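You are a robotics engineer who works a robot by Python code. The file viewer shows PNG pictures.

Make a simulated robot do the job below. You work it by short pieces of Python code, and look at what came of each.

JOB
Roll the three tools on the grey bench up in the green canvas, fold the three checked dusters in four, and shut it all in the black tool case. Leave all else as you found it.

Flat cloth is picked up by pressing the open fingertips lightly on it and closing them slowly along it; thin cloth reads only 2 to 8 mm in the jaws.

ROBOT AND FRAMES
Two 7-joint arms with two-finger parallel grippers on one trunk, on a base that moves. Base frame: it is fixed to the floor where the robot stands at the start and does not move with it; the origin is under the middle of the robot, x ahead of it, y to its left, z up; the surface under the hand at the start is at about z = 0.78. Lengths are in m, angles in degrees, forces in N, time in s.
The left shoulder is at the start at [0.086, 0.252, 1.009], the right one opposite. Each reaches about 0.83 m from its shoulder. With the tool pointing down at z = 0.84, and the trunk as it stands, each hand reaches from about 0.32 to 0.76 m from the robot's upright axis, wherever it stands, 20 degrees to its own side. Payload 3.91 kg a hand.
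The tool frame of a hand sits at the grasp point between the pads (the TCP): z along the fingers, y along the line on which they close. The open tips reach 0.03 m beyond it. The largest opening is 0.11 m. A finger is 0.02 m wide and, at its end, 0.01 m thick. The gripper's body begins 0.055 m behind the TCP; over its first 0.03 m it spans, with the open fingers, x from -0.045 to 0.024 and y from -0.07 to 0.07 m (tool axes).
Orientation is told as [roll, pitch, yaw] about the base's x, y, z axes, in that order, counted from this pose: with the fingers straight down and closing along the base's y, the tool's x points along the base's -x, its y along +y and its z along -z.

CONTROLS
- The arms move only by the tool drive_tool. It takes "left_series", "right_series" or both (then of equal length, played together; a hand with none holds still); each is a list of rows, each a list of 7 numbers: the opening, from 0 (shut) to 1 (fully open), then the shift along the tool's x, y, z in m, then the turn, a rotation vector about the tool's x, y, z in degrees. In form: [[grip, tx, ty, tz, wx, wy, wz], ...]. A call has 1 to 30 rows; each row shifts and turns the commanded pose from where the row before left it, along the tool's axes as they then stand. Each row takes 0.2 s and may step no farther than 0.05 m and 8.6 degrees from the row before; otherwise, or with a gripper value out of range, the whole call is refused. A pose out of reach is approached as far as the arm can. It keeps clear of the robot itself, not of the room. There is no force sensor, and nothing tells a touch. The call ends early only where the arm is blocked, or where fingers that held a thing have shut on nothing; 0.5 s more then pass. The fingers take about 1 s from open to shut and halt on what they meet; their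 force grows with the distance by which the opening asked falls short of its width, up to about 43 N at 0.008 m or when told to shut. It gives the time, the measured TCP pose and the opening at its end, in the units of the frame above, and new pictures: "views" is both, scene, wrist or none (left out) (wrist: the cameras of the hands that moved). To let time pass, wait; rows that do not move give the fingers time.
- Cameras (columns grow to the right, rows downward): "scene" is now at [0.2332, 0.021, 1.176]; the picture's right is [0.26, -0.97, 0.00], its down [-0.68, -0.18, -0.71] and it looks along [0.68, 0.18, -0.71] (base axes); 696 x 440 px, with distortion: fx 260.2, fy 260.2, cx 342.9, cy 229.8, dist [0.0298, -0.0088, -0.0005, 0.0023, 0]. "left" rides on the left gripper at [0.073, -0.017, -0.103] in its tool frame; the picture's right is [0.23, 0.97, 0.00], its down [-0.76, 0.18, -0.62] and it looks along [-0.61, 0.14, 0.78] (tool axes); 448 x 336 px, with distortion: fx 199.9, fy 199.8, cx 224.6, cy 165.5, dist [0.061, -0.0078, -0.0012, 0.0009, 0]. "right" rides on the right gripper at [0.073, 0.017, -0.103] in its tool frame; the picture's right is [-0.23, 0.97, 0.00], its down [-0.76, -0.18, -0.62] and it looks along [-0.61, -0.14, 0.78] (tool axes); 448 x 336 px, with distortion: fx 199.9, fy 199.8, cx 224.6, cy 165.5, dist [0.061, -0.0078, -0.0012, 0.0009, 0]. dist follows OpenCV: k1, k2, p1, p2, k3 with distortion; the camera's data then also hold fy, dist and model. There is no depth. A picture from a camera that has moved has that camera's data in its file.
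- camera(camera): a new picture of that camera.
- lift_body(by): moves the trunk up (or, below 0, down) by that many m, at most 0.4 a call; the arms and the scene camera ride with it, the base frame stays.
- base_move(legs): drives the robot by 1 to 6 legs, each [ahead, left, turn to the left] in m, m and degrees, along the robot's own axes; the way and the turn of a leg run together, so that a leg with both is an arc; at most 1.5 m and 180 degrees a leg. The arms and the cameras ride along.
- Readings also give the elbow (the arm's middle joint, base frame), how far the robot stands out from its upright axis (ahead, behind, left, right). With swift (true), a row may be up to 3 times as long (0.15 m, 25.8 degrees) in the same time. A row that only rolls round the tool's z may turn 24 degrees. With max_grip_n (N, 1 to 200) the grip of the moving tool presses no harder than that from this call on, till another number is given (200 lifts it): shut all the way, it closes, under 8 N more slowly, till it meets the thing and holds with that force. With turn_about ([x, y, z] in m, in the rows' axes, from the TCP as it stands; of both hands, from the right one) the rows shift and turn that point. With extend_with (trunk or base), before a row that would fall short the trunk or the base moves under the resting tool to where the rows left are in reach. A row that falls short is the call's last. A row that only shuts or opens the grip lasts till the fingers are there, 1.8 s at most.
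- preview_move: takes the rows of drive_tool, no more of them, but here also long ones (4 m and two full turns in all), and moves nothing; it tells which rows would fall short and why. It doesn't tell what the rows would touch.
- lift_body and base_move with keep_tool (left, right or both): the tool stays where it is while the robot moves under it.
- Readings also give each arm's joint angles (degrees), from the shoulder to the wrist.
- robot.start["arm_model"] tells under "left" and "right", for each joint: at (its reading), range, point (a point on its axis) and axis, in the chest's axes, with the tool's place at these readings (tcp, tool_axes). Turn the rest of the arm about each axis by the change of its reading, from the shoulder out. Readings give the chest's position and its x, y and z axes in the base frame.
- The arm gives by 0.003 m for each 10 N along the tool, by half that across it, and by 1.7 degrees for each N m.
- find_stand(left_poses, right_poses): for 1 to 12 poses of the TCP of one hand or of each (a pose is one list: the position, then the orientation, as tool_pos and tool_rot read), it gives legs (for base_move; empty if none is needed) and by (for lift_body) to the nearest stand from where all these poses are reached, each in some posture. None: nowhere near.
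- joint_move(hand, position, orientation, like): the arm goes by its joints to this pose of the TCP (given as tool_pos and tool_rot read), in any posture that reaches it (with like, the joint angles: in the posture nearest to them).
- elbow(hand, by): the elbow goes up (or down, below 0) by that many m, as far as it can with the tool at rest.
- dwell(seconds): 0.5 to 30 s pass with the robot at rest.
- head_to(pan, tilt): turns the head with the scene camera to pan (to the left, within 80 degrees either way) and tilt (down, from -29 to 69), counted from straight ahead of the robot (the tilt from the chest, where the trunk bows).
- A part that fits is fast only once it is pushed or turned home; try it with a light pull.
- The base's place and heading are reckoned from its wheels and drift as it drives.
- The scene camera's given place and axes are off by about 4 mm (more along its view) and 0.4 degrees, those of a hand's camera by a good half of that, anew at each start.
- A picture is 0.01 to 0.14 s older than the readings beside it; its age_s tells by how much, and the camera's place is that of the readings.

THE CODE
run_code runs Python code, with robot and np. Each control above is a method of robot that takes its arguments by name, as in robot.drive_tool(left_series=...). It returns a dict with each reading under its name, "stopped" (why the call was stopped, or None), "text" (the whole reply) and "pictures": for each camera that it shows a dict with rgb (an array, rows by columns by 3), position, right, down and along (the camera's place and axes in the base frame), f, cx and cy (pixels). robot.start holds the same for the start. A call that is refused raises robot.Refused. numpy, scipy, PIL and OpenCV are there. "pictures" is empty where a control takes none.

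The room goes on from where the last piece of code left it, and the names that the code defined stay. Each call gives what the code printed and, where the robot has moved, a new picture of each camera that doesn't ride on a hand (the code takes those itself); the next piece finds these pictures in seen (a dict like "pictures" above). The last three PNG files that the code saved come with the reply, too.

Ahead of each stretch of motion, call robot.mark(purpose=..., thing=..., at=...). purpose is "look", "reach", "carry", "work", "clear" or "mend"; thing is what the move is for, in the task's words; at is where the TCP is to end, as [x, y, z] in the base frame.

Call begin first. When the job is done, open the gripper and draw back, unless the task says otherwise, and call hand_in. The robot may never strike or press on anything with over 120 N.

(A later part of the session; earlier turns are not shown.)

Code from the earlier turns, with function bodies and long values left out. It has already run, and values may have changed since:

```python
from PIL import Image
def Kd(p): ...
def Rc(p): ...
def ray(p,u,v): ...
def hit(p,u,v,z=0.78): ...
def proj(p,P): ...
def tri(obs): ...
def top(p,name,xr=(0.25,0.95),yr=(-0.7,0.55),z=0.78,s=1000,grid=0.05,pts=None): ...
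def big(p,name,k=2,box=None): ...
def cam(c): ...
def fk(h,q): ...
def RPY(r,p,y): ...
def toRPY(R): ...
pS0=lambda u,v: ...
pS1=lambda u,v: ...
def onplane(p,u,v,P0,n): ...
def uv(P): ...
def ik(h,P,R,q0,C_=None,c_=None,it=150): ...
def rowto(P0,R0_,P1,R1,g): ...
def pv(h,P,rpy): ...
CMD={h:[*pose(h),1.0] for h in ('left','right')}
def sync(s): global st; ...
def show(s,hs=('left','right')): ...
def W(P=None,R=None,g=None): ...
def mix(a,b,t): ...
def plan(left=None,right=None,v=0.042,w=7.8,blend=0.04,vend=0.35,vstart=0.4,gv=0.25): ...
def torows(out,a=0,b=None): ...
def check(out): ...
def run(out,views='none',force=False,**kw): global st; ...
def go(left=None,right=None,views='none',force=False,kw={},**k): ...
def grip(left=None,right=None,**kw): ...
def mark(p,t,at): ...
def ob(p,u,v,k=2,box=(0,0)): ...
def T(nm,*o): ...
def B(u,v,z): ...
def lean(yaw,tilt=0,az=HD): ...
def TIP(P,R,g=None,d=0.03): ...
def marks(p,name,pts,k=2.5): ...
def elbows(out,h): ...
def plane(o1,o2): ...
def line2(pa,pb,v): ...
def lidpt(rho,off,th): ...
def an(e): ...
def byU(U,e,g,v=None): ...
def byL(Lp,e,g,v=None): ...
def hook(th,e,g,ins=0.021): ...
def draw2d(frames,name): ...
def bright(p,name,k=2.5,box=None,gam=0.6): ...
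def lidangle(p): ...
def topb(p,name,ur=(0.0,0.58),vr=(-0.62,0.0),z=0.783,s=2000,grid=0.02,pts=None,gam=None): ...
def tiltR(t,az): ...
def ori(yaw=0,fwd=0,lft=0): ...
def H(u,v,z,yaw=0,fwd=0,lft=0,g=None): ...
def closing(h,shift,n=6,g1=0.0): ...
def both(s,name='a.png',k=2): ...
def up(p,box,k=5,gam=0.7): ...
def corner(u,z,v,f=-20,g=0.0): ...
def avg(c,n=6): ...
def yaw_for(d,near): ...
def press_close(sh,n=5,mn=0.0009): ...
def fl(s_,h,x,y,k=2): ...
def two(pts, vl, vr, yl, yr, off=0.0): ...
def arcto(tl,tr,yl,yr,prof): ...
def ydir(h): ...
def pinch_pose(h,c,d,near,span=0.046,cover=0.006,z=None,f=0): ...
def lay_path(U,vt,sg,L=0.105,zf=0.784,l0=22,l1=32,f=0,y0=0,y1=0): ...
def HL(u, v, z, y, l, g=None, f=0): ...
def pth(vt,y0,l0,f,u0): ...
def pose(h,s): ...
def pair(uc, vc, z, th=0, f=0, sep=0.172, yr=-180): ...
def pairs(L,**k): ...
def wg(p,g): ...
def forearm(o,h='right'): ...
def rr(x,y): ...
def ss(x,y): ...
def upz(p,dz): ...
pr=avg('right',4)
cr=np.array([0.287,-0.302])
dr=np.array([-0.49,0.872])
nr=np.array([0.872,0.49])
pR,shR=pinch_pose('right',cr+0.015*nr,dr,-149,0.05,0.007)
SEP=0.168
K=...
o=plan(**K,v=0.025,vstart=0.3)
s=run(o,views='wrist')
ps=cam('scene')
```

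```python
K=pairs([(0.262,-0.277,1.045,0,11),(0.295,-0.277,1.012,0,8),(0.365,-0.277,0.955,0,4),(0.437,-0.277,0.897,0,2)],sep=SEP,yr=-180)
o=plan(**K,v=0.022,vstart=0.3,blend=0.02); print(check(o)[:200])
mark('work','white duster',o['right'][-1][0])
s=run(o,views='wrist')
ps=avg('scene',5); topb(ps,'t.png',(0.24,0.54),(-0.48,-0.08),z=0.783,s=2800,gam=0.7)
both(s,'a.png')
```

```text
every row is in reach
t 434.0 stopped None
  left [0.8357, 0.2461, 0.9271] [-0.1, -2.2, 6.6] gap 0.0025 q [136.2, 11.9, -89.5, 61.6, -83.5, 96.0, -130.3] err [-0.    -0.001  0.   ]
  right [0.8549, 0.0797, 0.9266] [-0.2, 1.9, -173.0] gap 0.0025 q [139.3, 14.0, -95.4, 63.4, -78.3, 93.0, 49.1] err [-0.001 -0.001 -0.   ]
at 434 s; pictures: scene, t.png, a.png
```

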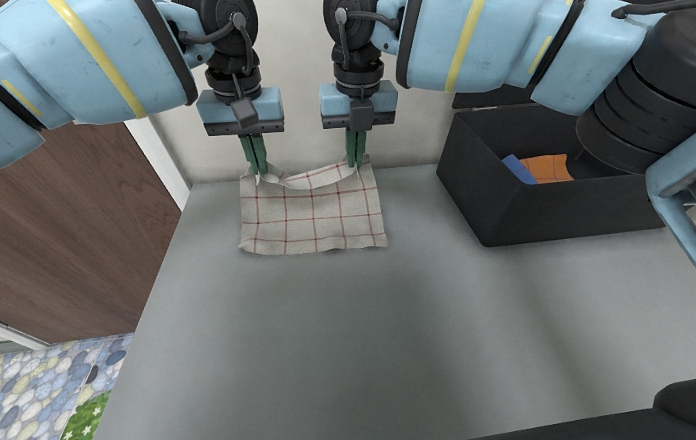

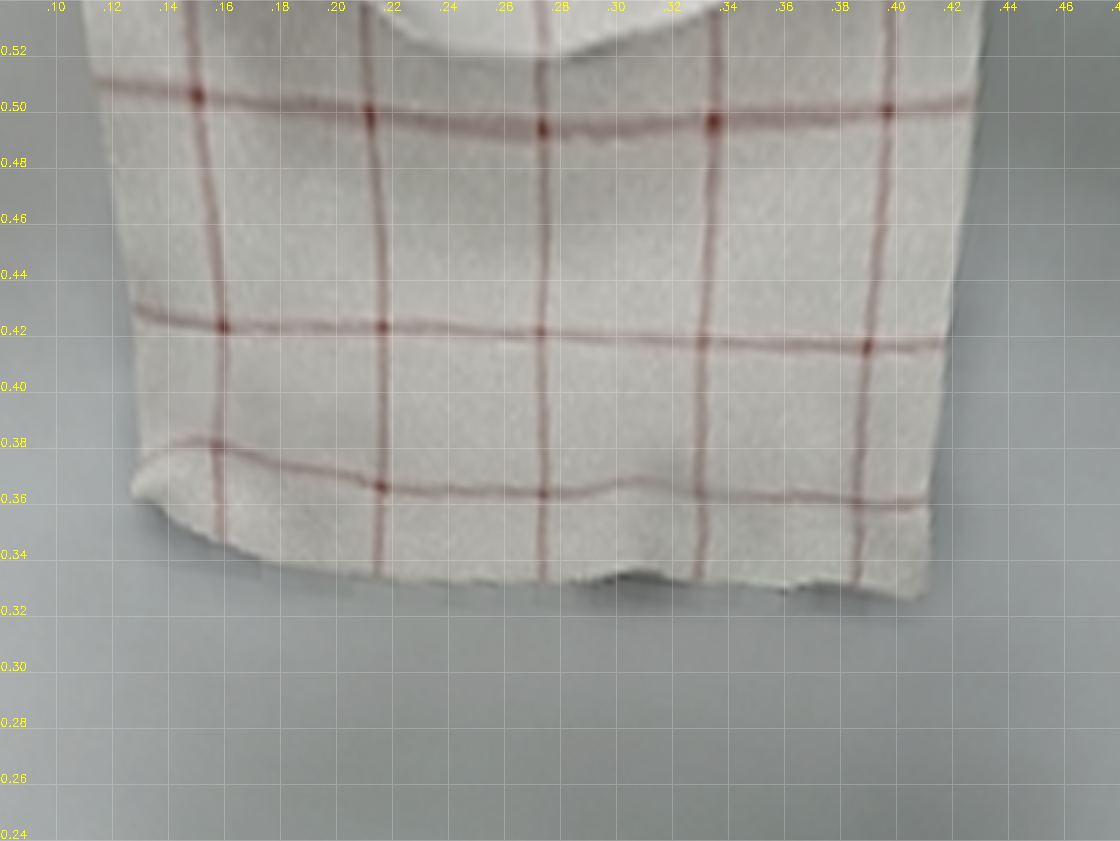

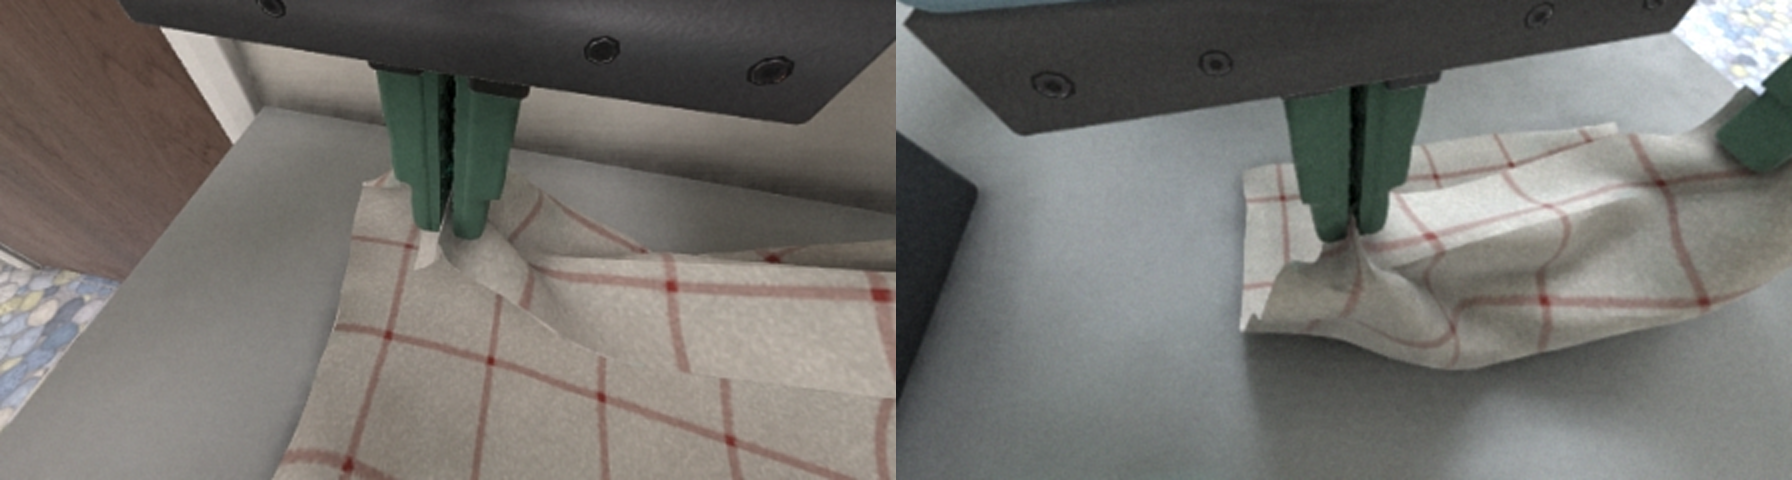

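```python
tm=np.array([0.349,-0.276]); th=-1.5
K=pairs([(tm[0]+d,tm[1],z,th,0) for d,z in [(0.08,0.876),(0.043,0.857),(0.0,0.832),(-0.001,0.797)]],sep=0.171,yr=-180)
o=plan(**K,v=0.018,vstart=0.3,blend=0.015,vend=0.25)
mark('work','white duster',o['right'][-1][0])
s=run(o,views='wrist')
both(s,'a.png')
ps=avg('scene',4); topb(ps,'t.png',(0.28,0.54),(-0.46,-0.08),z=0.783,s=3000,gam=0.7)
```

```text
t 436.6 stopped None
  left [0.7511, 0.2383, 0.8268] [0.1, 0.0, 5.5] gap 0.0025 q [128.6, 22.2, -93.5, 89.6, -86.9, 87.9, -114.2] err [ 0.001 -0.001 -0.   ]
  right [0.7659, 0.0691, 0.8274] [0.0, -0.2, -174.7] gap 0.0025 q [133.5, 24.1, -100.0, 92.2, -82.5, 83.2, 68.6] err [-0. -0.  0.]
at 437 s; pictures: scene, a.png, t.png
```

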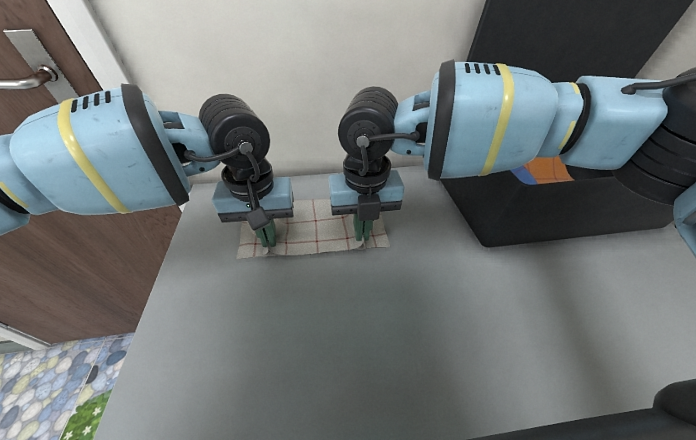

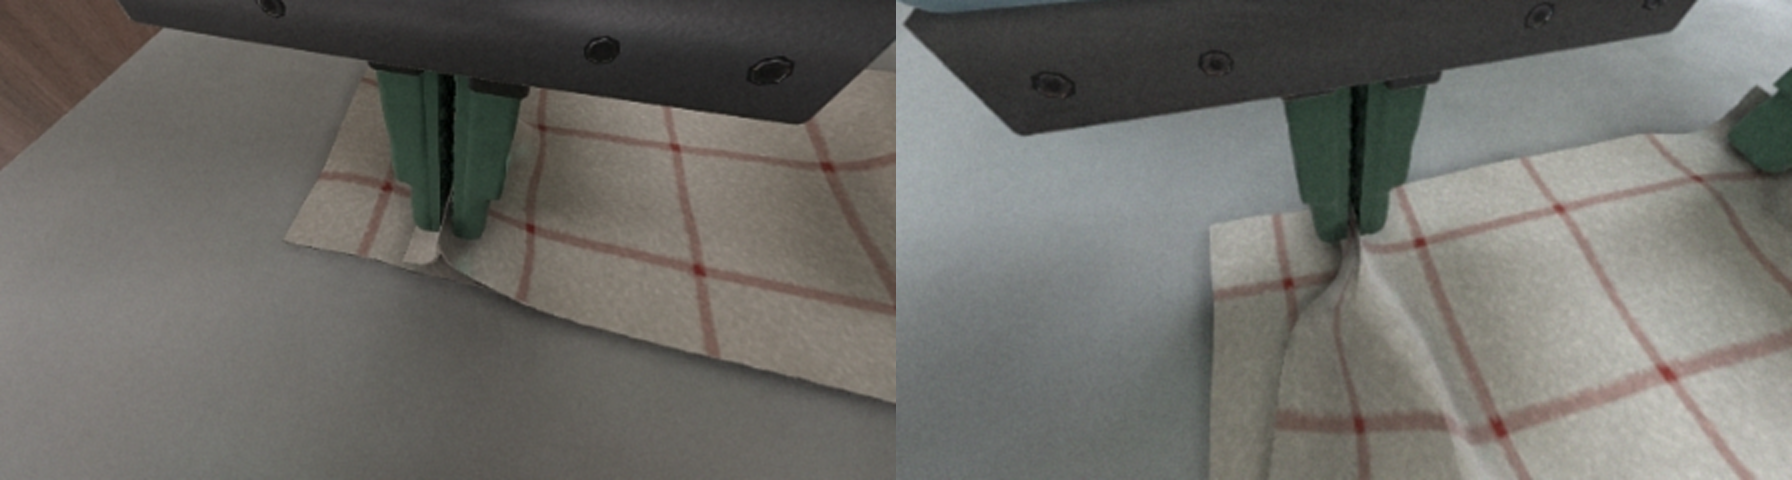

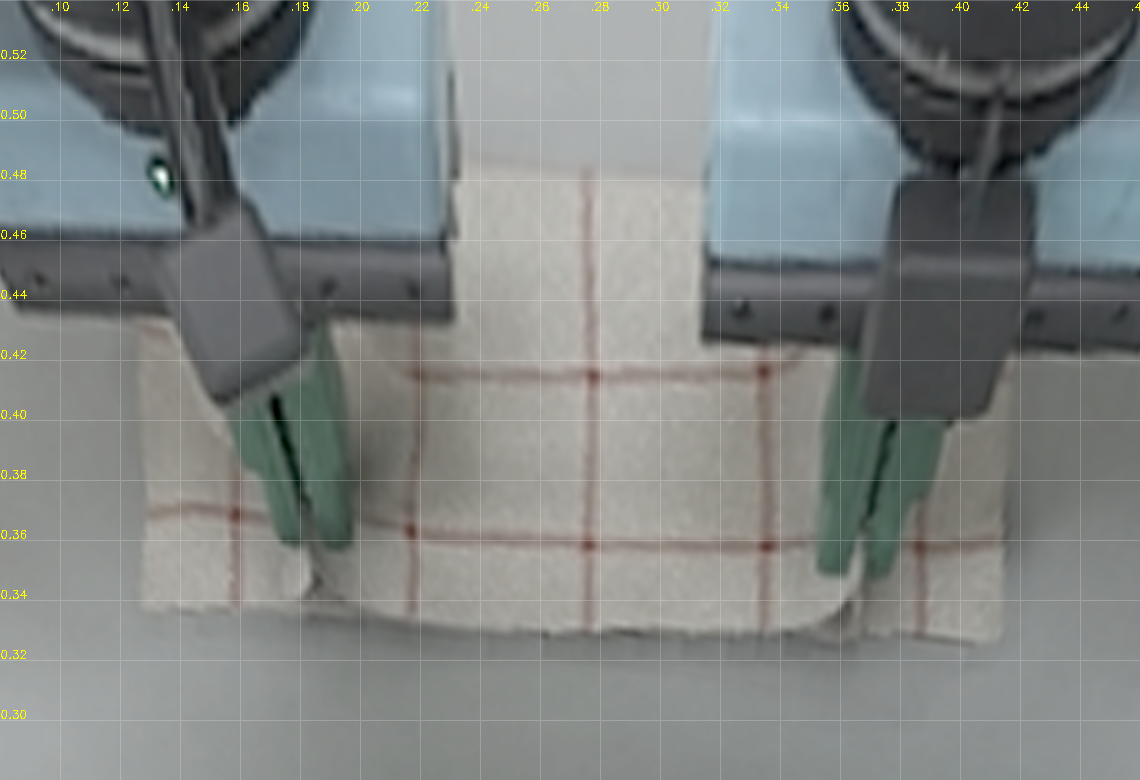

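```python
a0=pair(tm[0],tm[1],0.799,th,0,sep=0.171+0.046,yr=-180); a1=pair(tm[0]+0.005,tm[1],0.85,th,0,sep=0.171+0.05,yr=-180)
mark('clear','white duster',H(0.403,-0.276,0.845)[0])
s=go(left=[wg(a0[0],0.46)],right=[wg(a0[1],0.46)],gv=0.12,vend=0.6)
s=go(left=[a1[0],H(0.27,0.02,0.90,5,g=0.5)],right=[a1[1],H(0.403,-0.279,0.845,-181,g=0.92)],views='wrist',blend=0.025)
ps=avg('scene',4); topb(ps,'t2.png',(0.28,0.54),(-0.46,-0.08),z=0.783,s=3000,gam=0.9)
pr=avg('right',4); topb(pr,'t.png',(0.28,0.54),(-0.46,-0.08),z=0.785,s=3000,gam=0.9)
```

```text
t 437.9 stopped None
  left [0.7498, 0.2619, 0.8292] [0.1, -0.1, 5.5] gap 0.0505 q [128.8, 25.7, -93.3, 91.4, -86.9, 88.2, -115.8] err [ 0.001 -0.001  0.   ]
  right [0.7686, 0.0463, 0.8293] [0.0, -0.1, -174.7] gap 0.0505 q [133.7, 27.5, -100.0, 94.0, -82.7, 83.6, 67.1] err [-0.001 -0.     0.   ]
t 440.2 stopped None
  left [0.6463, 0.4381, 0.9302] [-0.2, -0.2, 11.9] gap 0.0535 q [138.7, 59.1, -86.6, 113.3, -77.6, 100.6, -119.4] err [ 0.001 -0.001  0.   ]
  right [0.8128, 0.1575, 0.875] [0.0, 0.1, -174.5] gap 0.1015 q [135.5, 5.5, -97.1, 64.5, -78.3, 88.9, 59.6] err [-0.001 -0.     0.   ]
at 440 s; pictures: scene, t2.png, t.png
```

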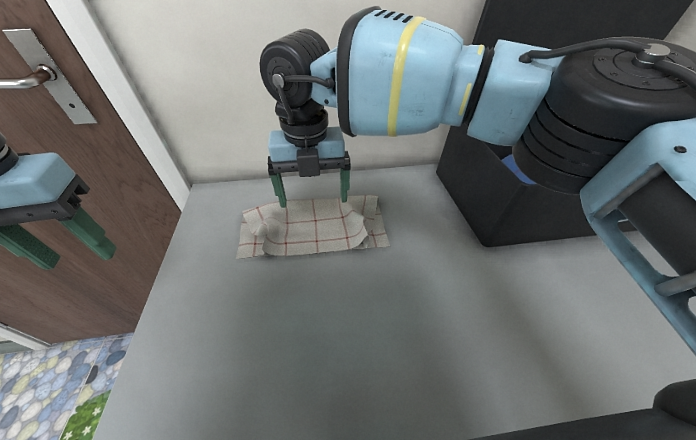

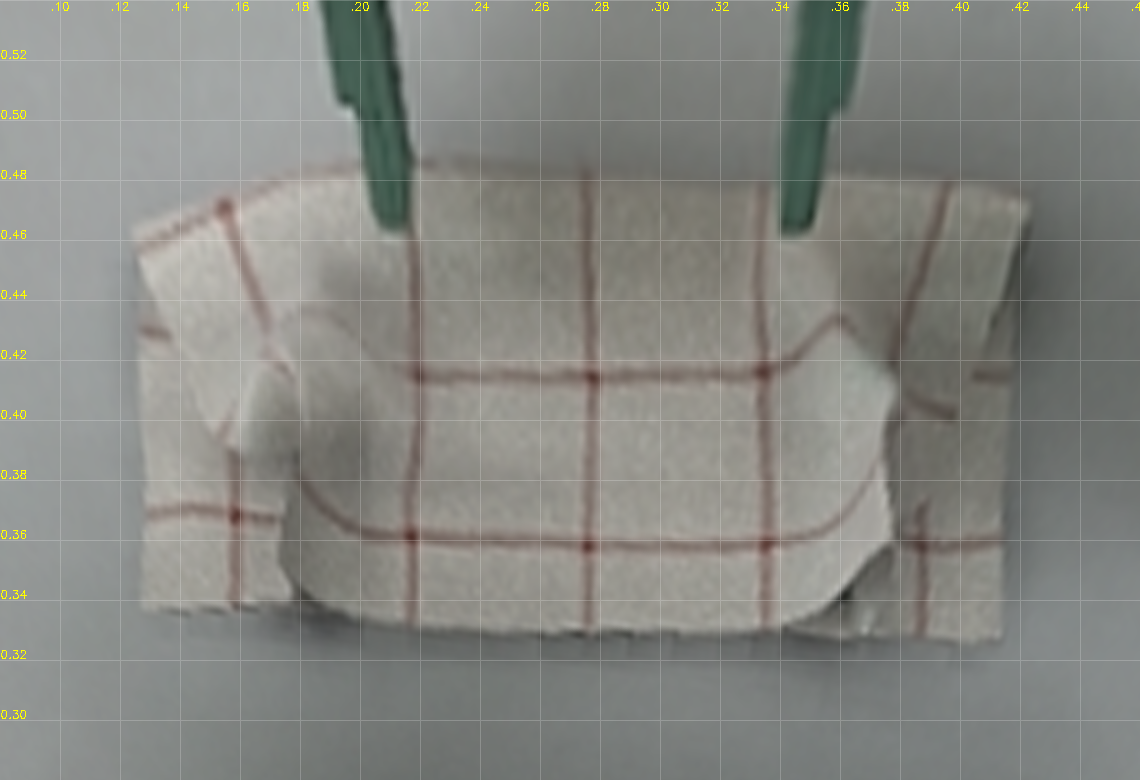

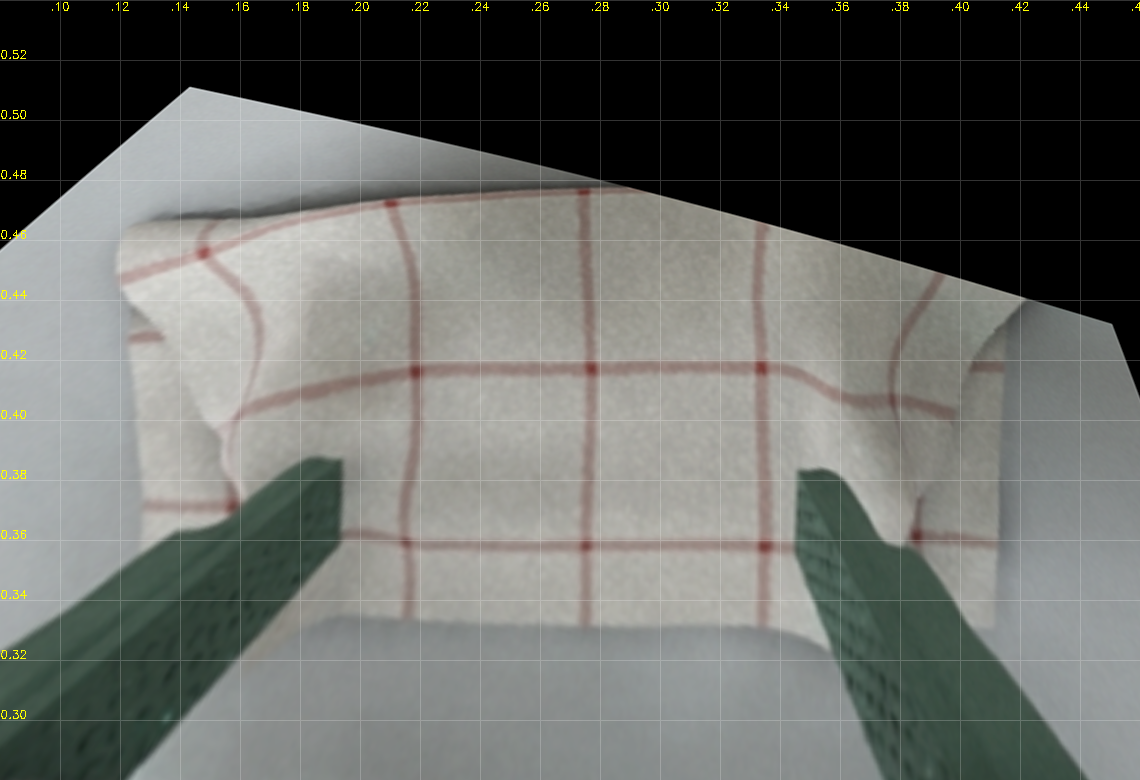

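```python
c=(0.401,-0.274); yw=-181; g0=0.106/0.11
tg=H(c[0],c[1],0.7800,yw,g=g0)
mark('reach','white duster',tg[0])
s=go(right=[H(c[0],c[1],0.80,yw,g=g0),tg],vend=0.15,blend=0.015)
mark('work','white duster',tg[0])
P,R,g=CMD['right']
ez=s['right_tool_pos'][2]-P[2]; P=P+[0,0,-np.clip(0.0017-ez,-0.002,0.002)]
l=[[P+[0,0,1e-5*(i%2)],R,g+(0.016/0.11-g)*i/16] for i in range(17)]
s=run({'right':l},views='wrist',max_grip_n=200)
big(s['pictures']['right'],'r0.png',2)
P=P+[0,0,0.003]; g=CMD['right'][2]
s=run({'right':[[P,R,g],[P,R,0.0]]+[[P,R,0.0]]*3},max_grip_n=10,views='wrist')
big(s['pictures']['right'],'r.png',2)
ps=avg('scene',4); big(ps,'s.png',4,(190,130,430,300))
```

```text
t 441.5 stopped None
  right [0.8103, 0.1618, 0.8115] [-0.1, 0.2, -174.5] gap 0.1055 q [130.0, 5.2, -99.6, 65.5, -82.0, 83.4, 60.9] err [-0.001 -0.001  0.002]
t 447.6 stopped None
  right [0.81, 0.1628, 0.8116] [0.1, 0.2, -174.3] gap 0.015 q [130.0, 5.0, -99.6, 65.4, -82.1, 83.6, 60.7] err [-0.001  0.     0.002]
t 449.1 stopped None
  right [0.8104, 0.1621, 0.8129] [0.0, -0.1, -174.3] gap 0.0045 q [130.0, 5.0, -99.4, 65.1, -81.8, 83.9, 60.5] err [-0.    -0.001  0.   ]
at 449 s; pictures: scene, r0.png, r.png, s.png
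```

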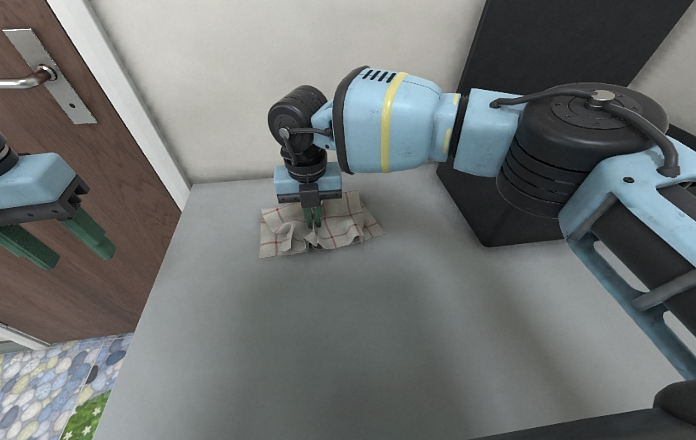

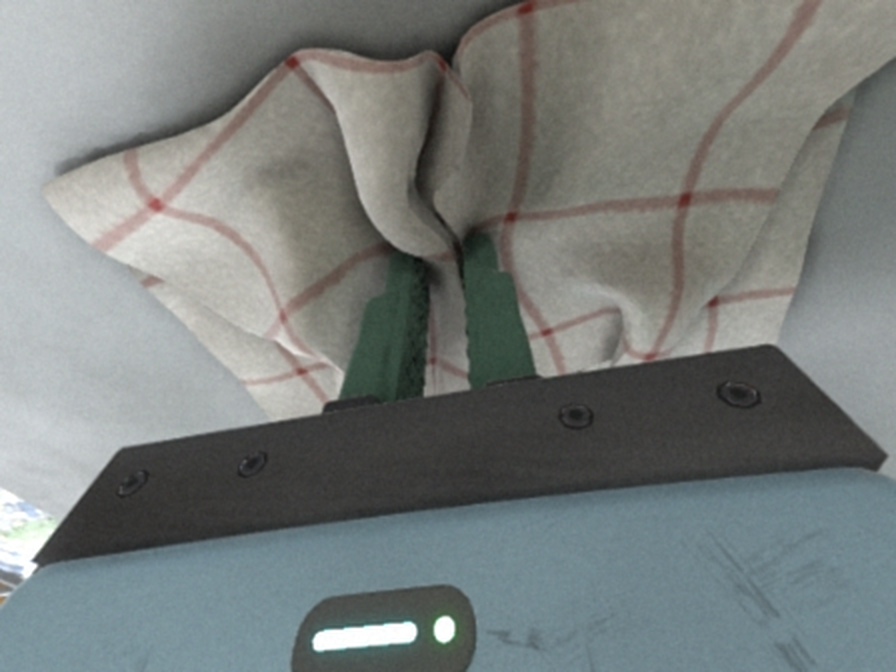

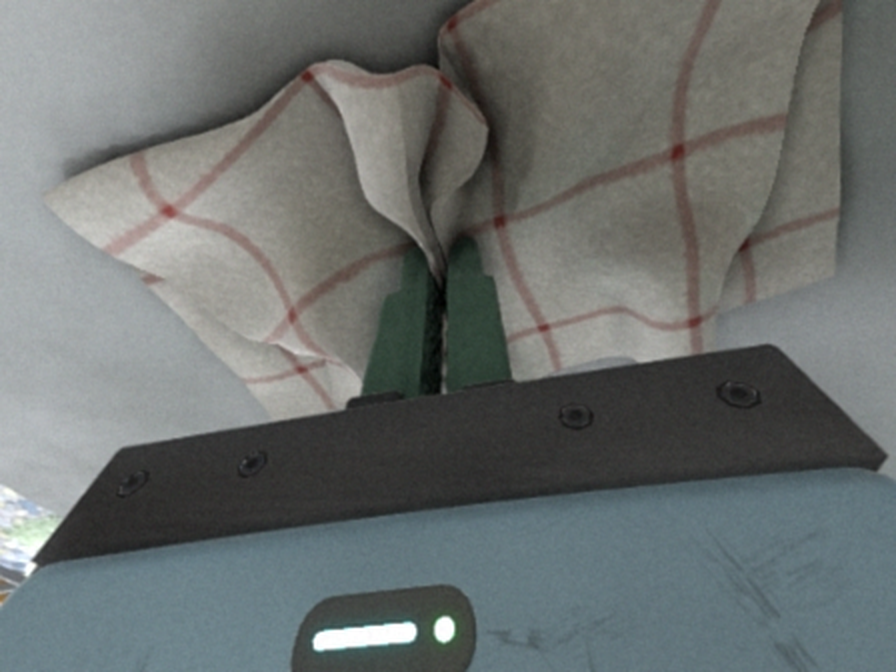

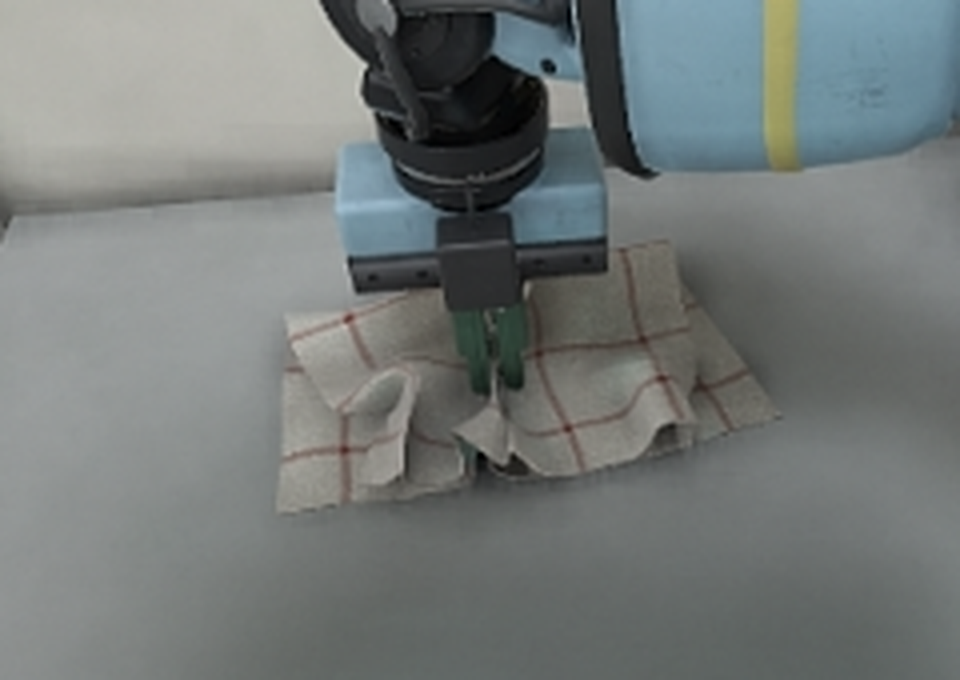

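```python
pr=avg('right',5); Image.fromarray(up(pr,(130,0,330,200),5.5,0.8)[::-1,::-1]).save('r.png')
ps=avg('scene',8); topb(ps,'t.png',(0.28,0.54),(-0.46,-0.10),z=0.783,s=3200,gam=0.9)
Image.fromarray(up(ps,(280,205,345,262),16,0.8)).save('s.png')
```

```text
at 449 s; pictures: r.png, t.png, s.png
```

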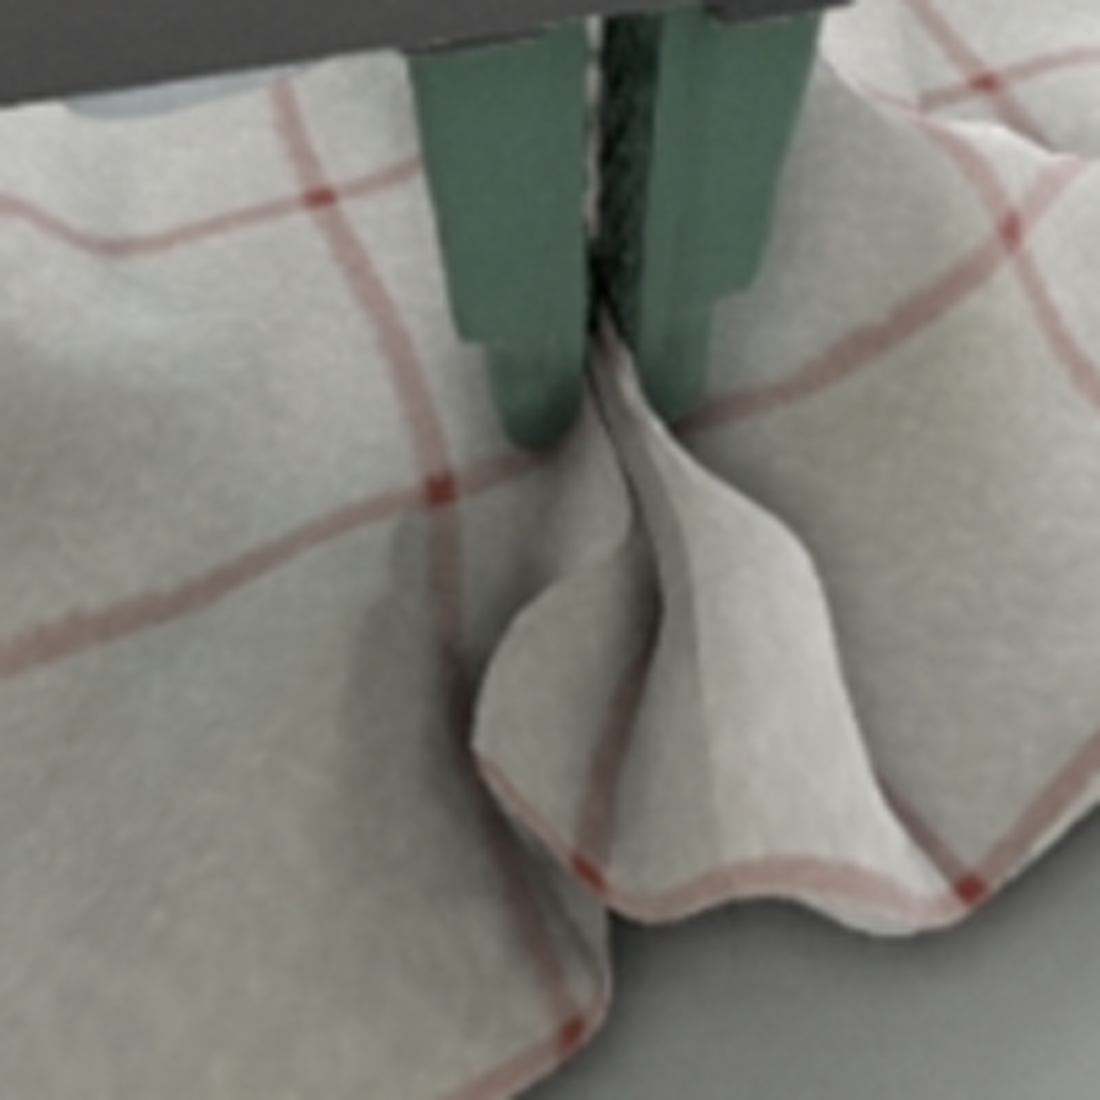

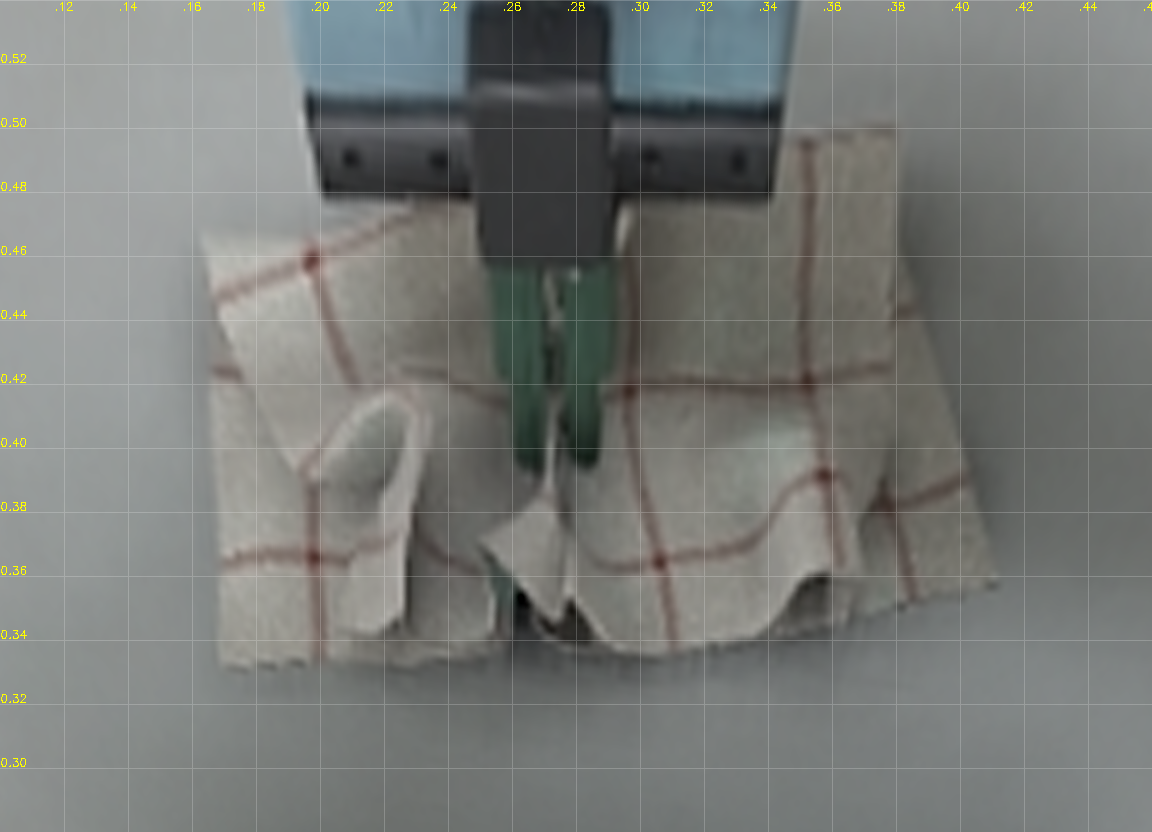

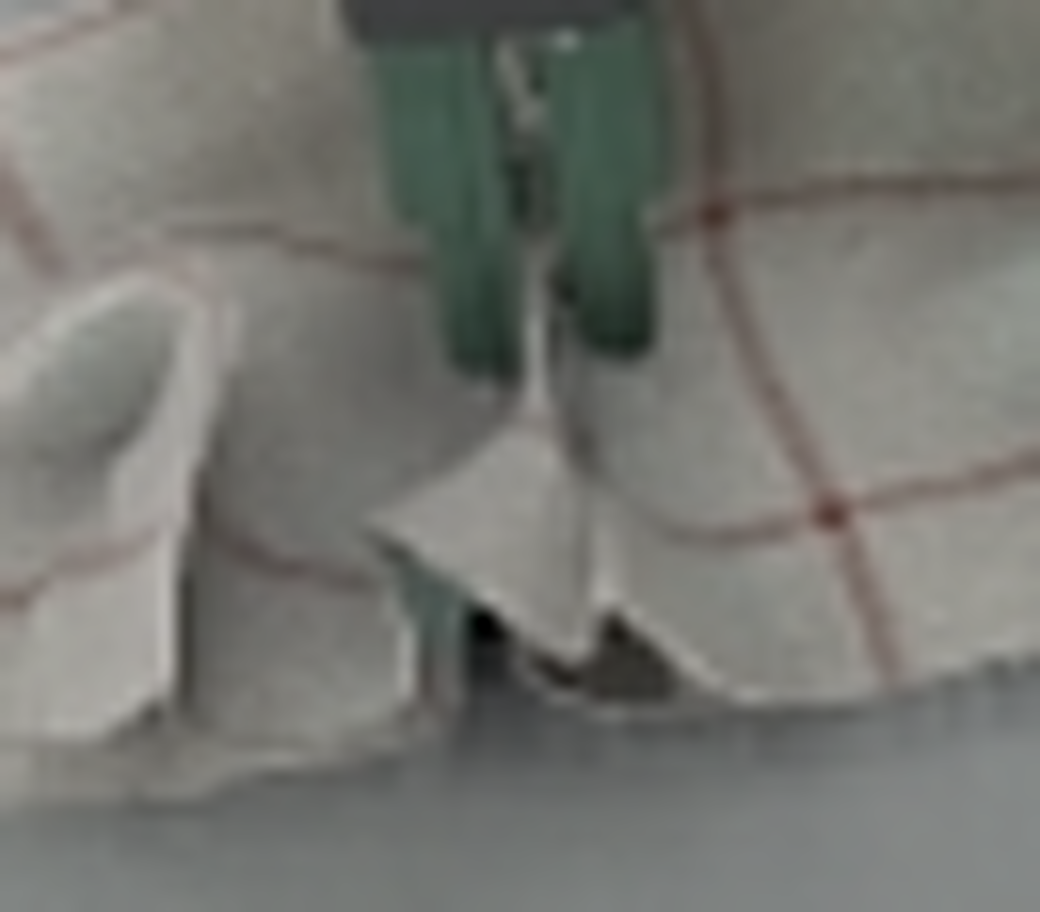

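```python
mark('mend','white duster',CMD['right'][0])
P,R,g=CMD['right']; P=P+[0,0,-0.003]
l=[[P,R,0.0]]+[[P+[0,0,1e-5*(i%2)],R,(0.012+(0.072-0.012)*i/9)/0.11] for i in range(10)]
s=run({'right':l},views='wrist',max_grip_n=200)
big(s['pictures']['right'],'r.png',2)
ps=avg('scene',6); topb(ps,'t.png',(0.28,0.54),(-0.46,-0.10),z=0.783,s=3200,gam=0.9)
```

```text
t 451.9 stopped None
  right [0.8104, 0.1617, 0.8115] [-0.2, 0.3, -174.5] gap 0.072 q [129.9, 5.3, -99.5, 65.7, -82.2, 83.4, 61.0] err [-0.    -0.001  0.002]
at 452 s; pictures: scene, r.png, t.png
```

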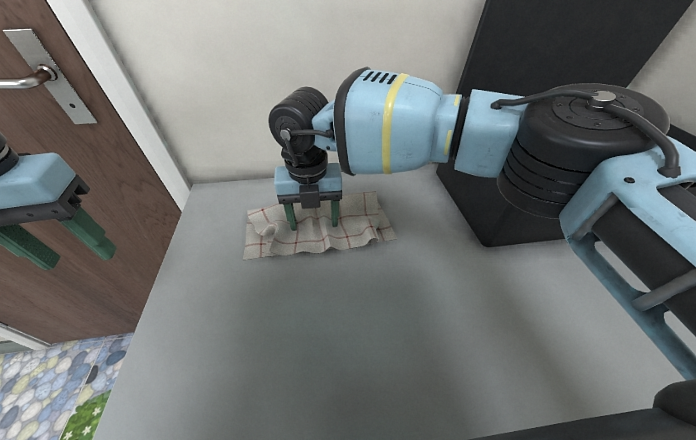

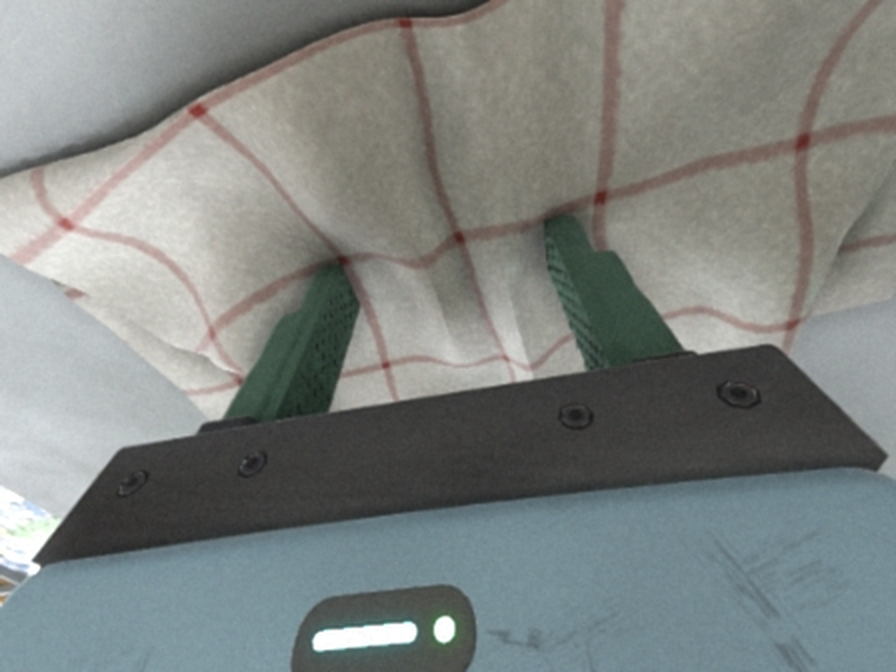

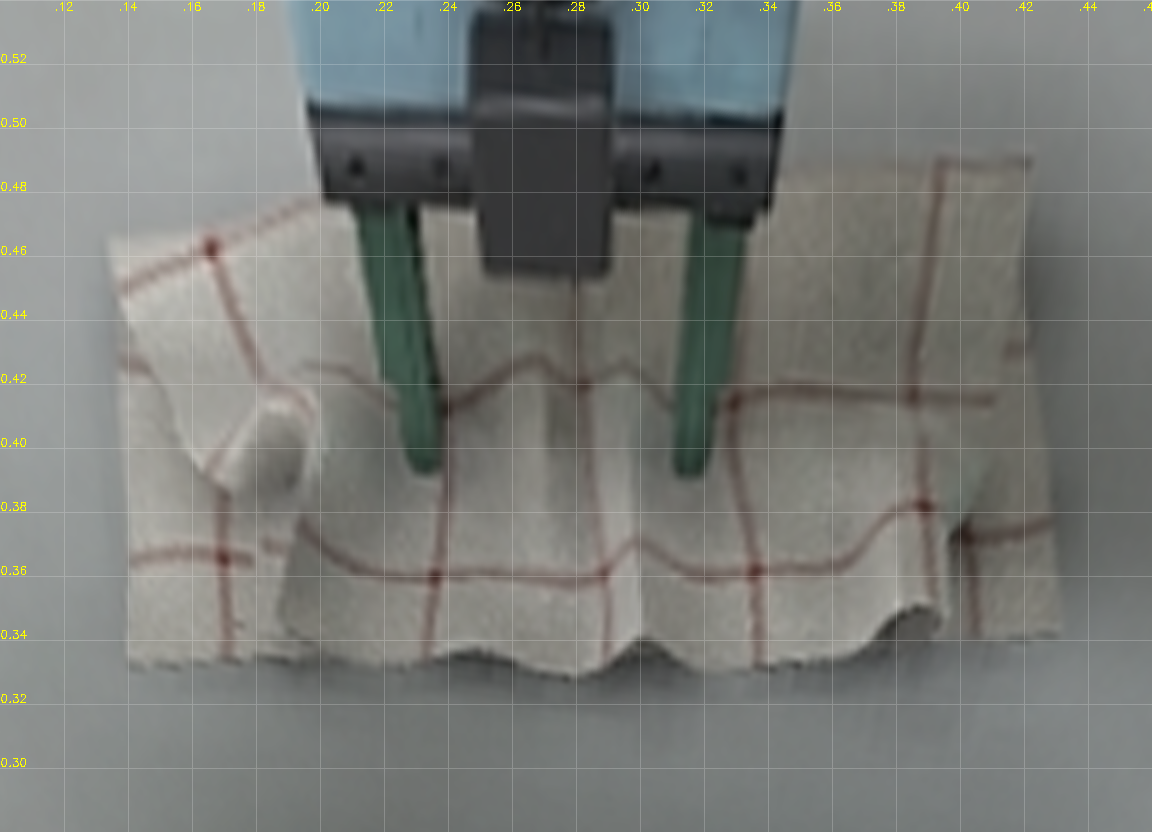

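```python
c=(0.40,-0.283); g0=0.032/0.11
tg=H(c[0],c[1],0.7795,yw,g=g0)
mark('mend','white duster',tg[0])
s=go(right=[H(0.401,-0.274,0.803,yw,g=0.072/0.11),H(c[0],c[1],0.806,yw,g=g0),H(c[0],c[1],0.795,yw,g=g0),tg],vend=0.15,blend=0.004,v=0.02,gv=0.2)
s=run({'right':closing('right',[0,0,0],6)},views='wrist')
big(s['pictures']['right'],'r.png',2)
ps=avg('scene',6); topb(ps,'t.png',(0.28,0.54),(-0.46,-0.10),z=0.783,s=3200,gam=0.9)
```

```text
t 453.3 stopped None
  right [0.8101, 0.1535, 0.8115] [0.0, 0.0, -174.0] gap 0.032 q [130.7, 6.5, -100.7, 66.9, -81.0, 82.9, 60.4] err [-0.001 -0.     0.002]
t 456.4 stopped None
  right [0.8106, 0.1532, 0.8118] [0.2, 0.2, -174.4] gap 0.0022 q [130.7, 6.5, -100.8, 67.0, -81.2, 82.9, 60.8] err [-0.    -0.     0.002]
at 456 s; pictures: scene, r.png, t.png
```

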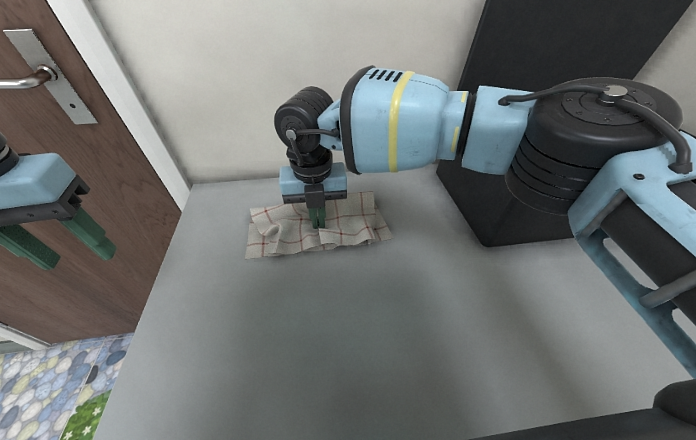

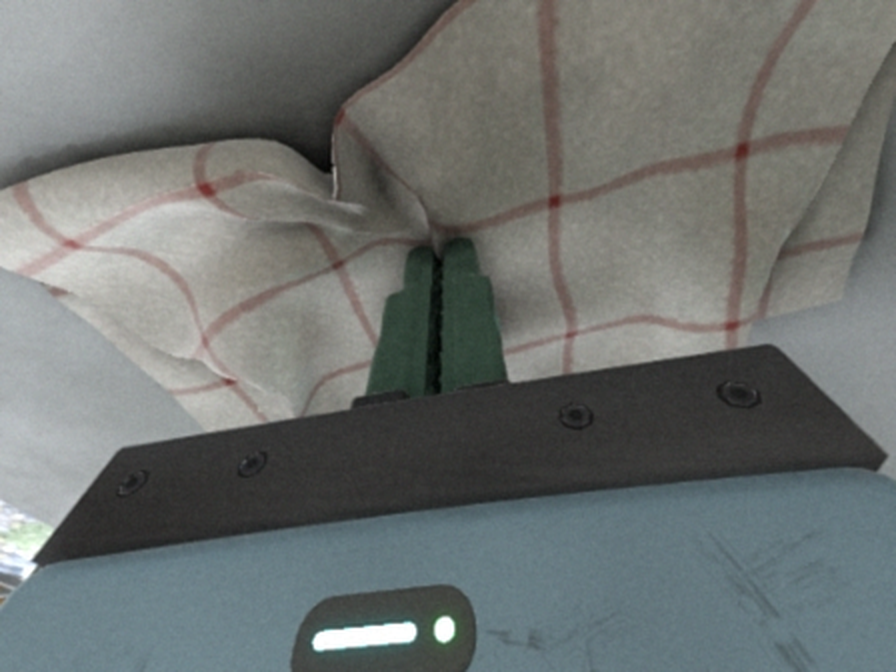

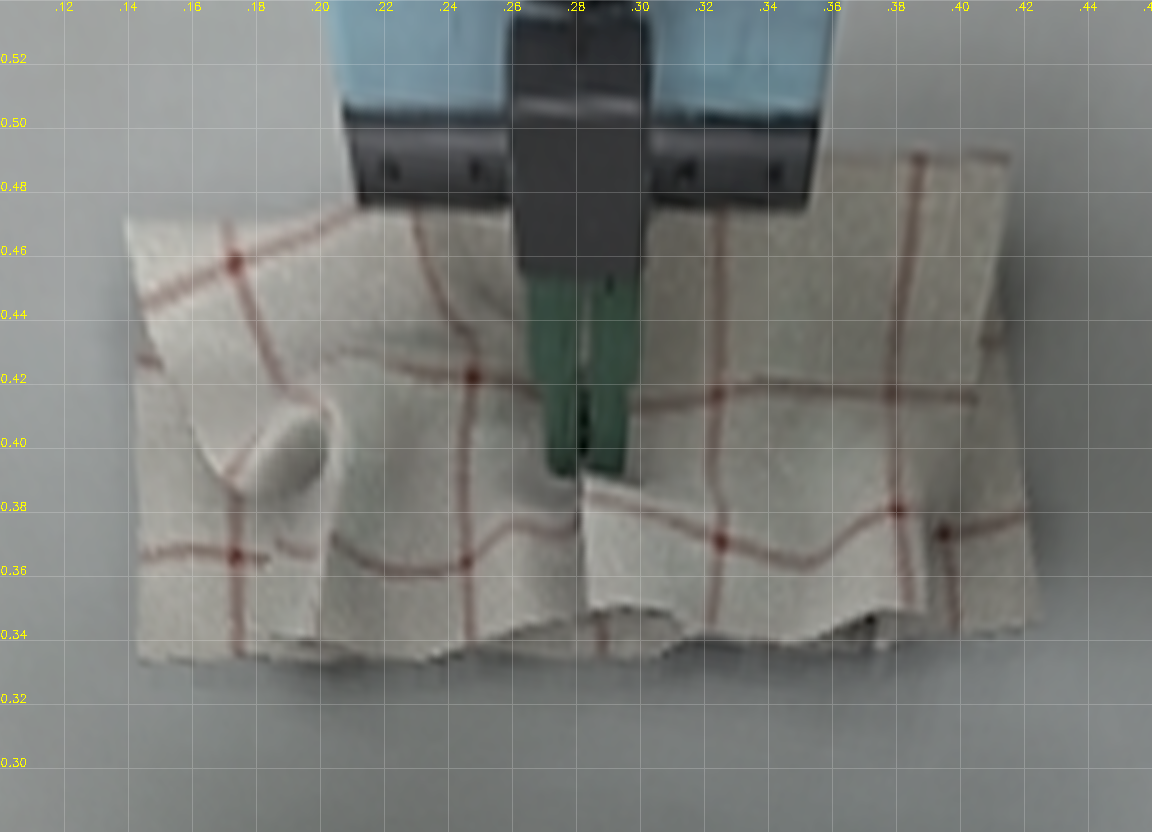

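```python
g0=0.098/0.11
tg=H(c[0],c[1],0.7797,yw,g=g0)
mark('mend','white duster',tg[0])
s=go(right=[H(c[0],c[1],0.79,yw,g=0.0),H(c[0],c[1],0.796,yw,g=0.02/0.11),H(c[0],c[1],0.808,yw,g=0.05/0.11),H(c[0],c[1],0.803,yw,g=g0),tg],vend=0.15,blend=0.003,v=0.02,gv=0.2)
big(s['pictures']['right'],'r0.png',2) if 'right' in s['pictures'] else None
mark('work','white duster',tg[0])
P,R,g=CMD['right']
l=[[P+[0,0,1e-5*(i%2)],R,g+(0.05/0.11-g)*i/9] for i in range(1,10)]
s=run({'right':l},views='wrist')
big(s['pictures']['right'],'r.png',2)
ps=avg('scene',6); topb(ps,'t.png',(0.28,0.54),(-0.46,-0.10),z=0.783,s=3200,gam=0.9)
```

```text
t 458.3 stopped None
  right [0.8101, 0.1539, 0.8115] [0.0, 0.0, -174.5] gap 0.0983 q [130.5, 6.4, -100.4, 66.8, -81.3, 83.0, 60.8] err [-0.001  0.     0.002]
t 462.2 stopped None
  right [0.8104, 0.1534, 0.8114] [-0.2, 0.2, -174.4] gap 0.049 q [130.5, 6.7, -100.4, 67.3, -81.5, 82.8, 60.9] err [-0.    -0.     0.002]
at 462 s; pictures: scene, r.png, t.png
```

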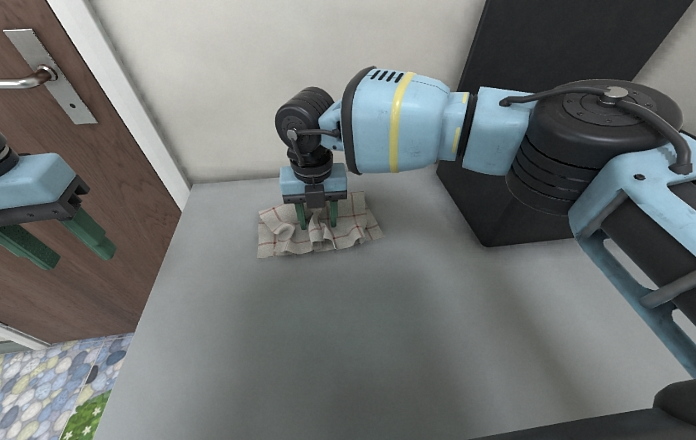

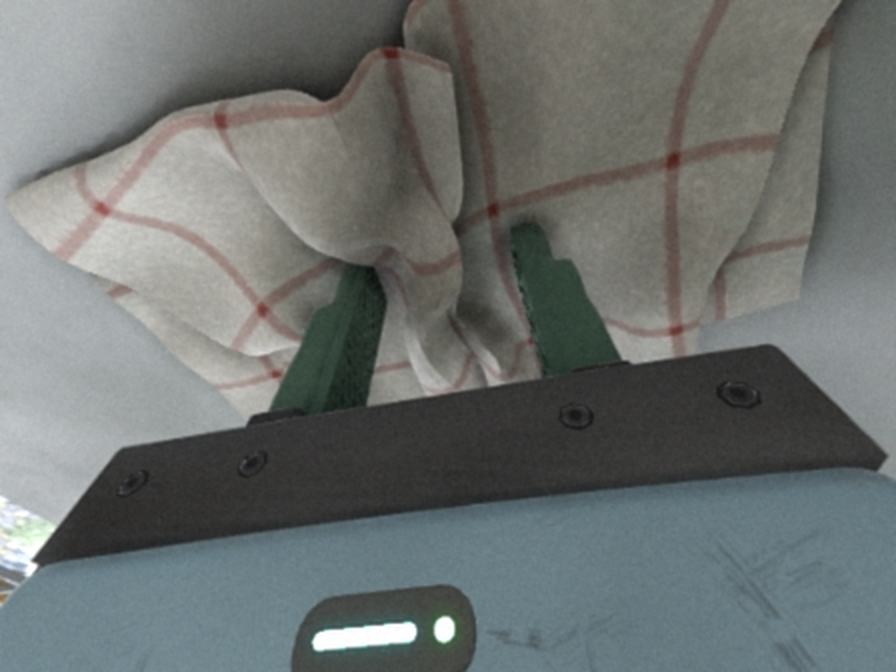

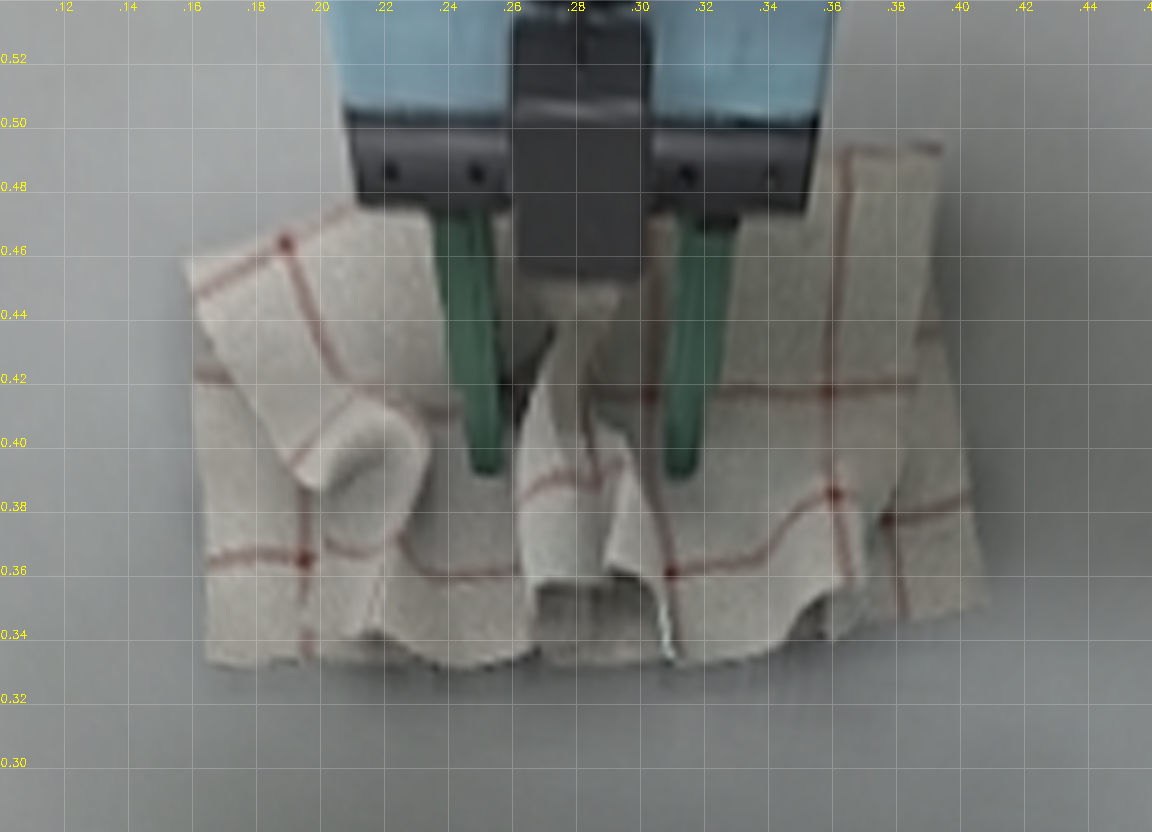

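```python
P,R,g=CMD['right']
l=[[P+[0,0,1e-5*(i%2)],R,g+(0.016/0.11-g)*i/7] for i in range(1,8)]
s=run({'right':l},views='wrist')
big(s['pictures']['right'],'r0.png',2)
ps=avg('scene',6); Image.fromarray(up(ps,(255,185,385,265),9,0.8)).save('s.png')
```

```text
t 465.3 stopped None
  right [0.81, 0.1538, 0.8114] [0.0, 0.3, -174.3] gap 0.0155 q [130.5, 6.6, -100.4, 67.2, -81.6, 82.9, 60.9] err [-0.001  0.     0.002]
at 465 s; pictures: scene, r0.png, s.png
```

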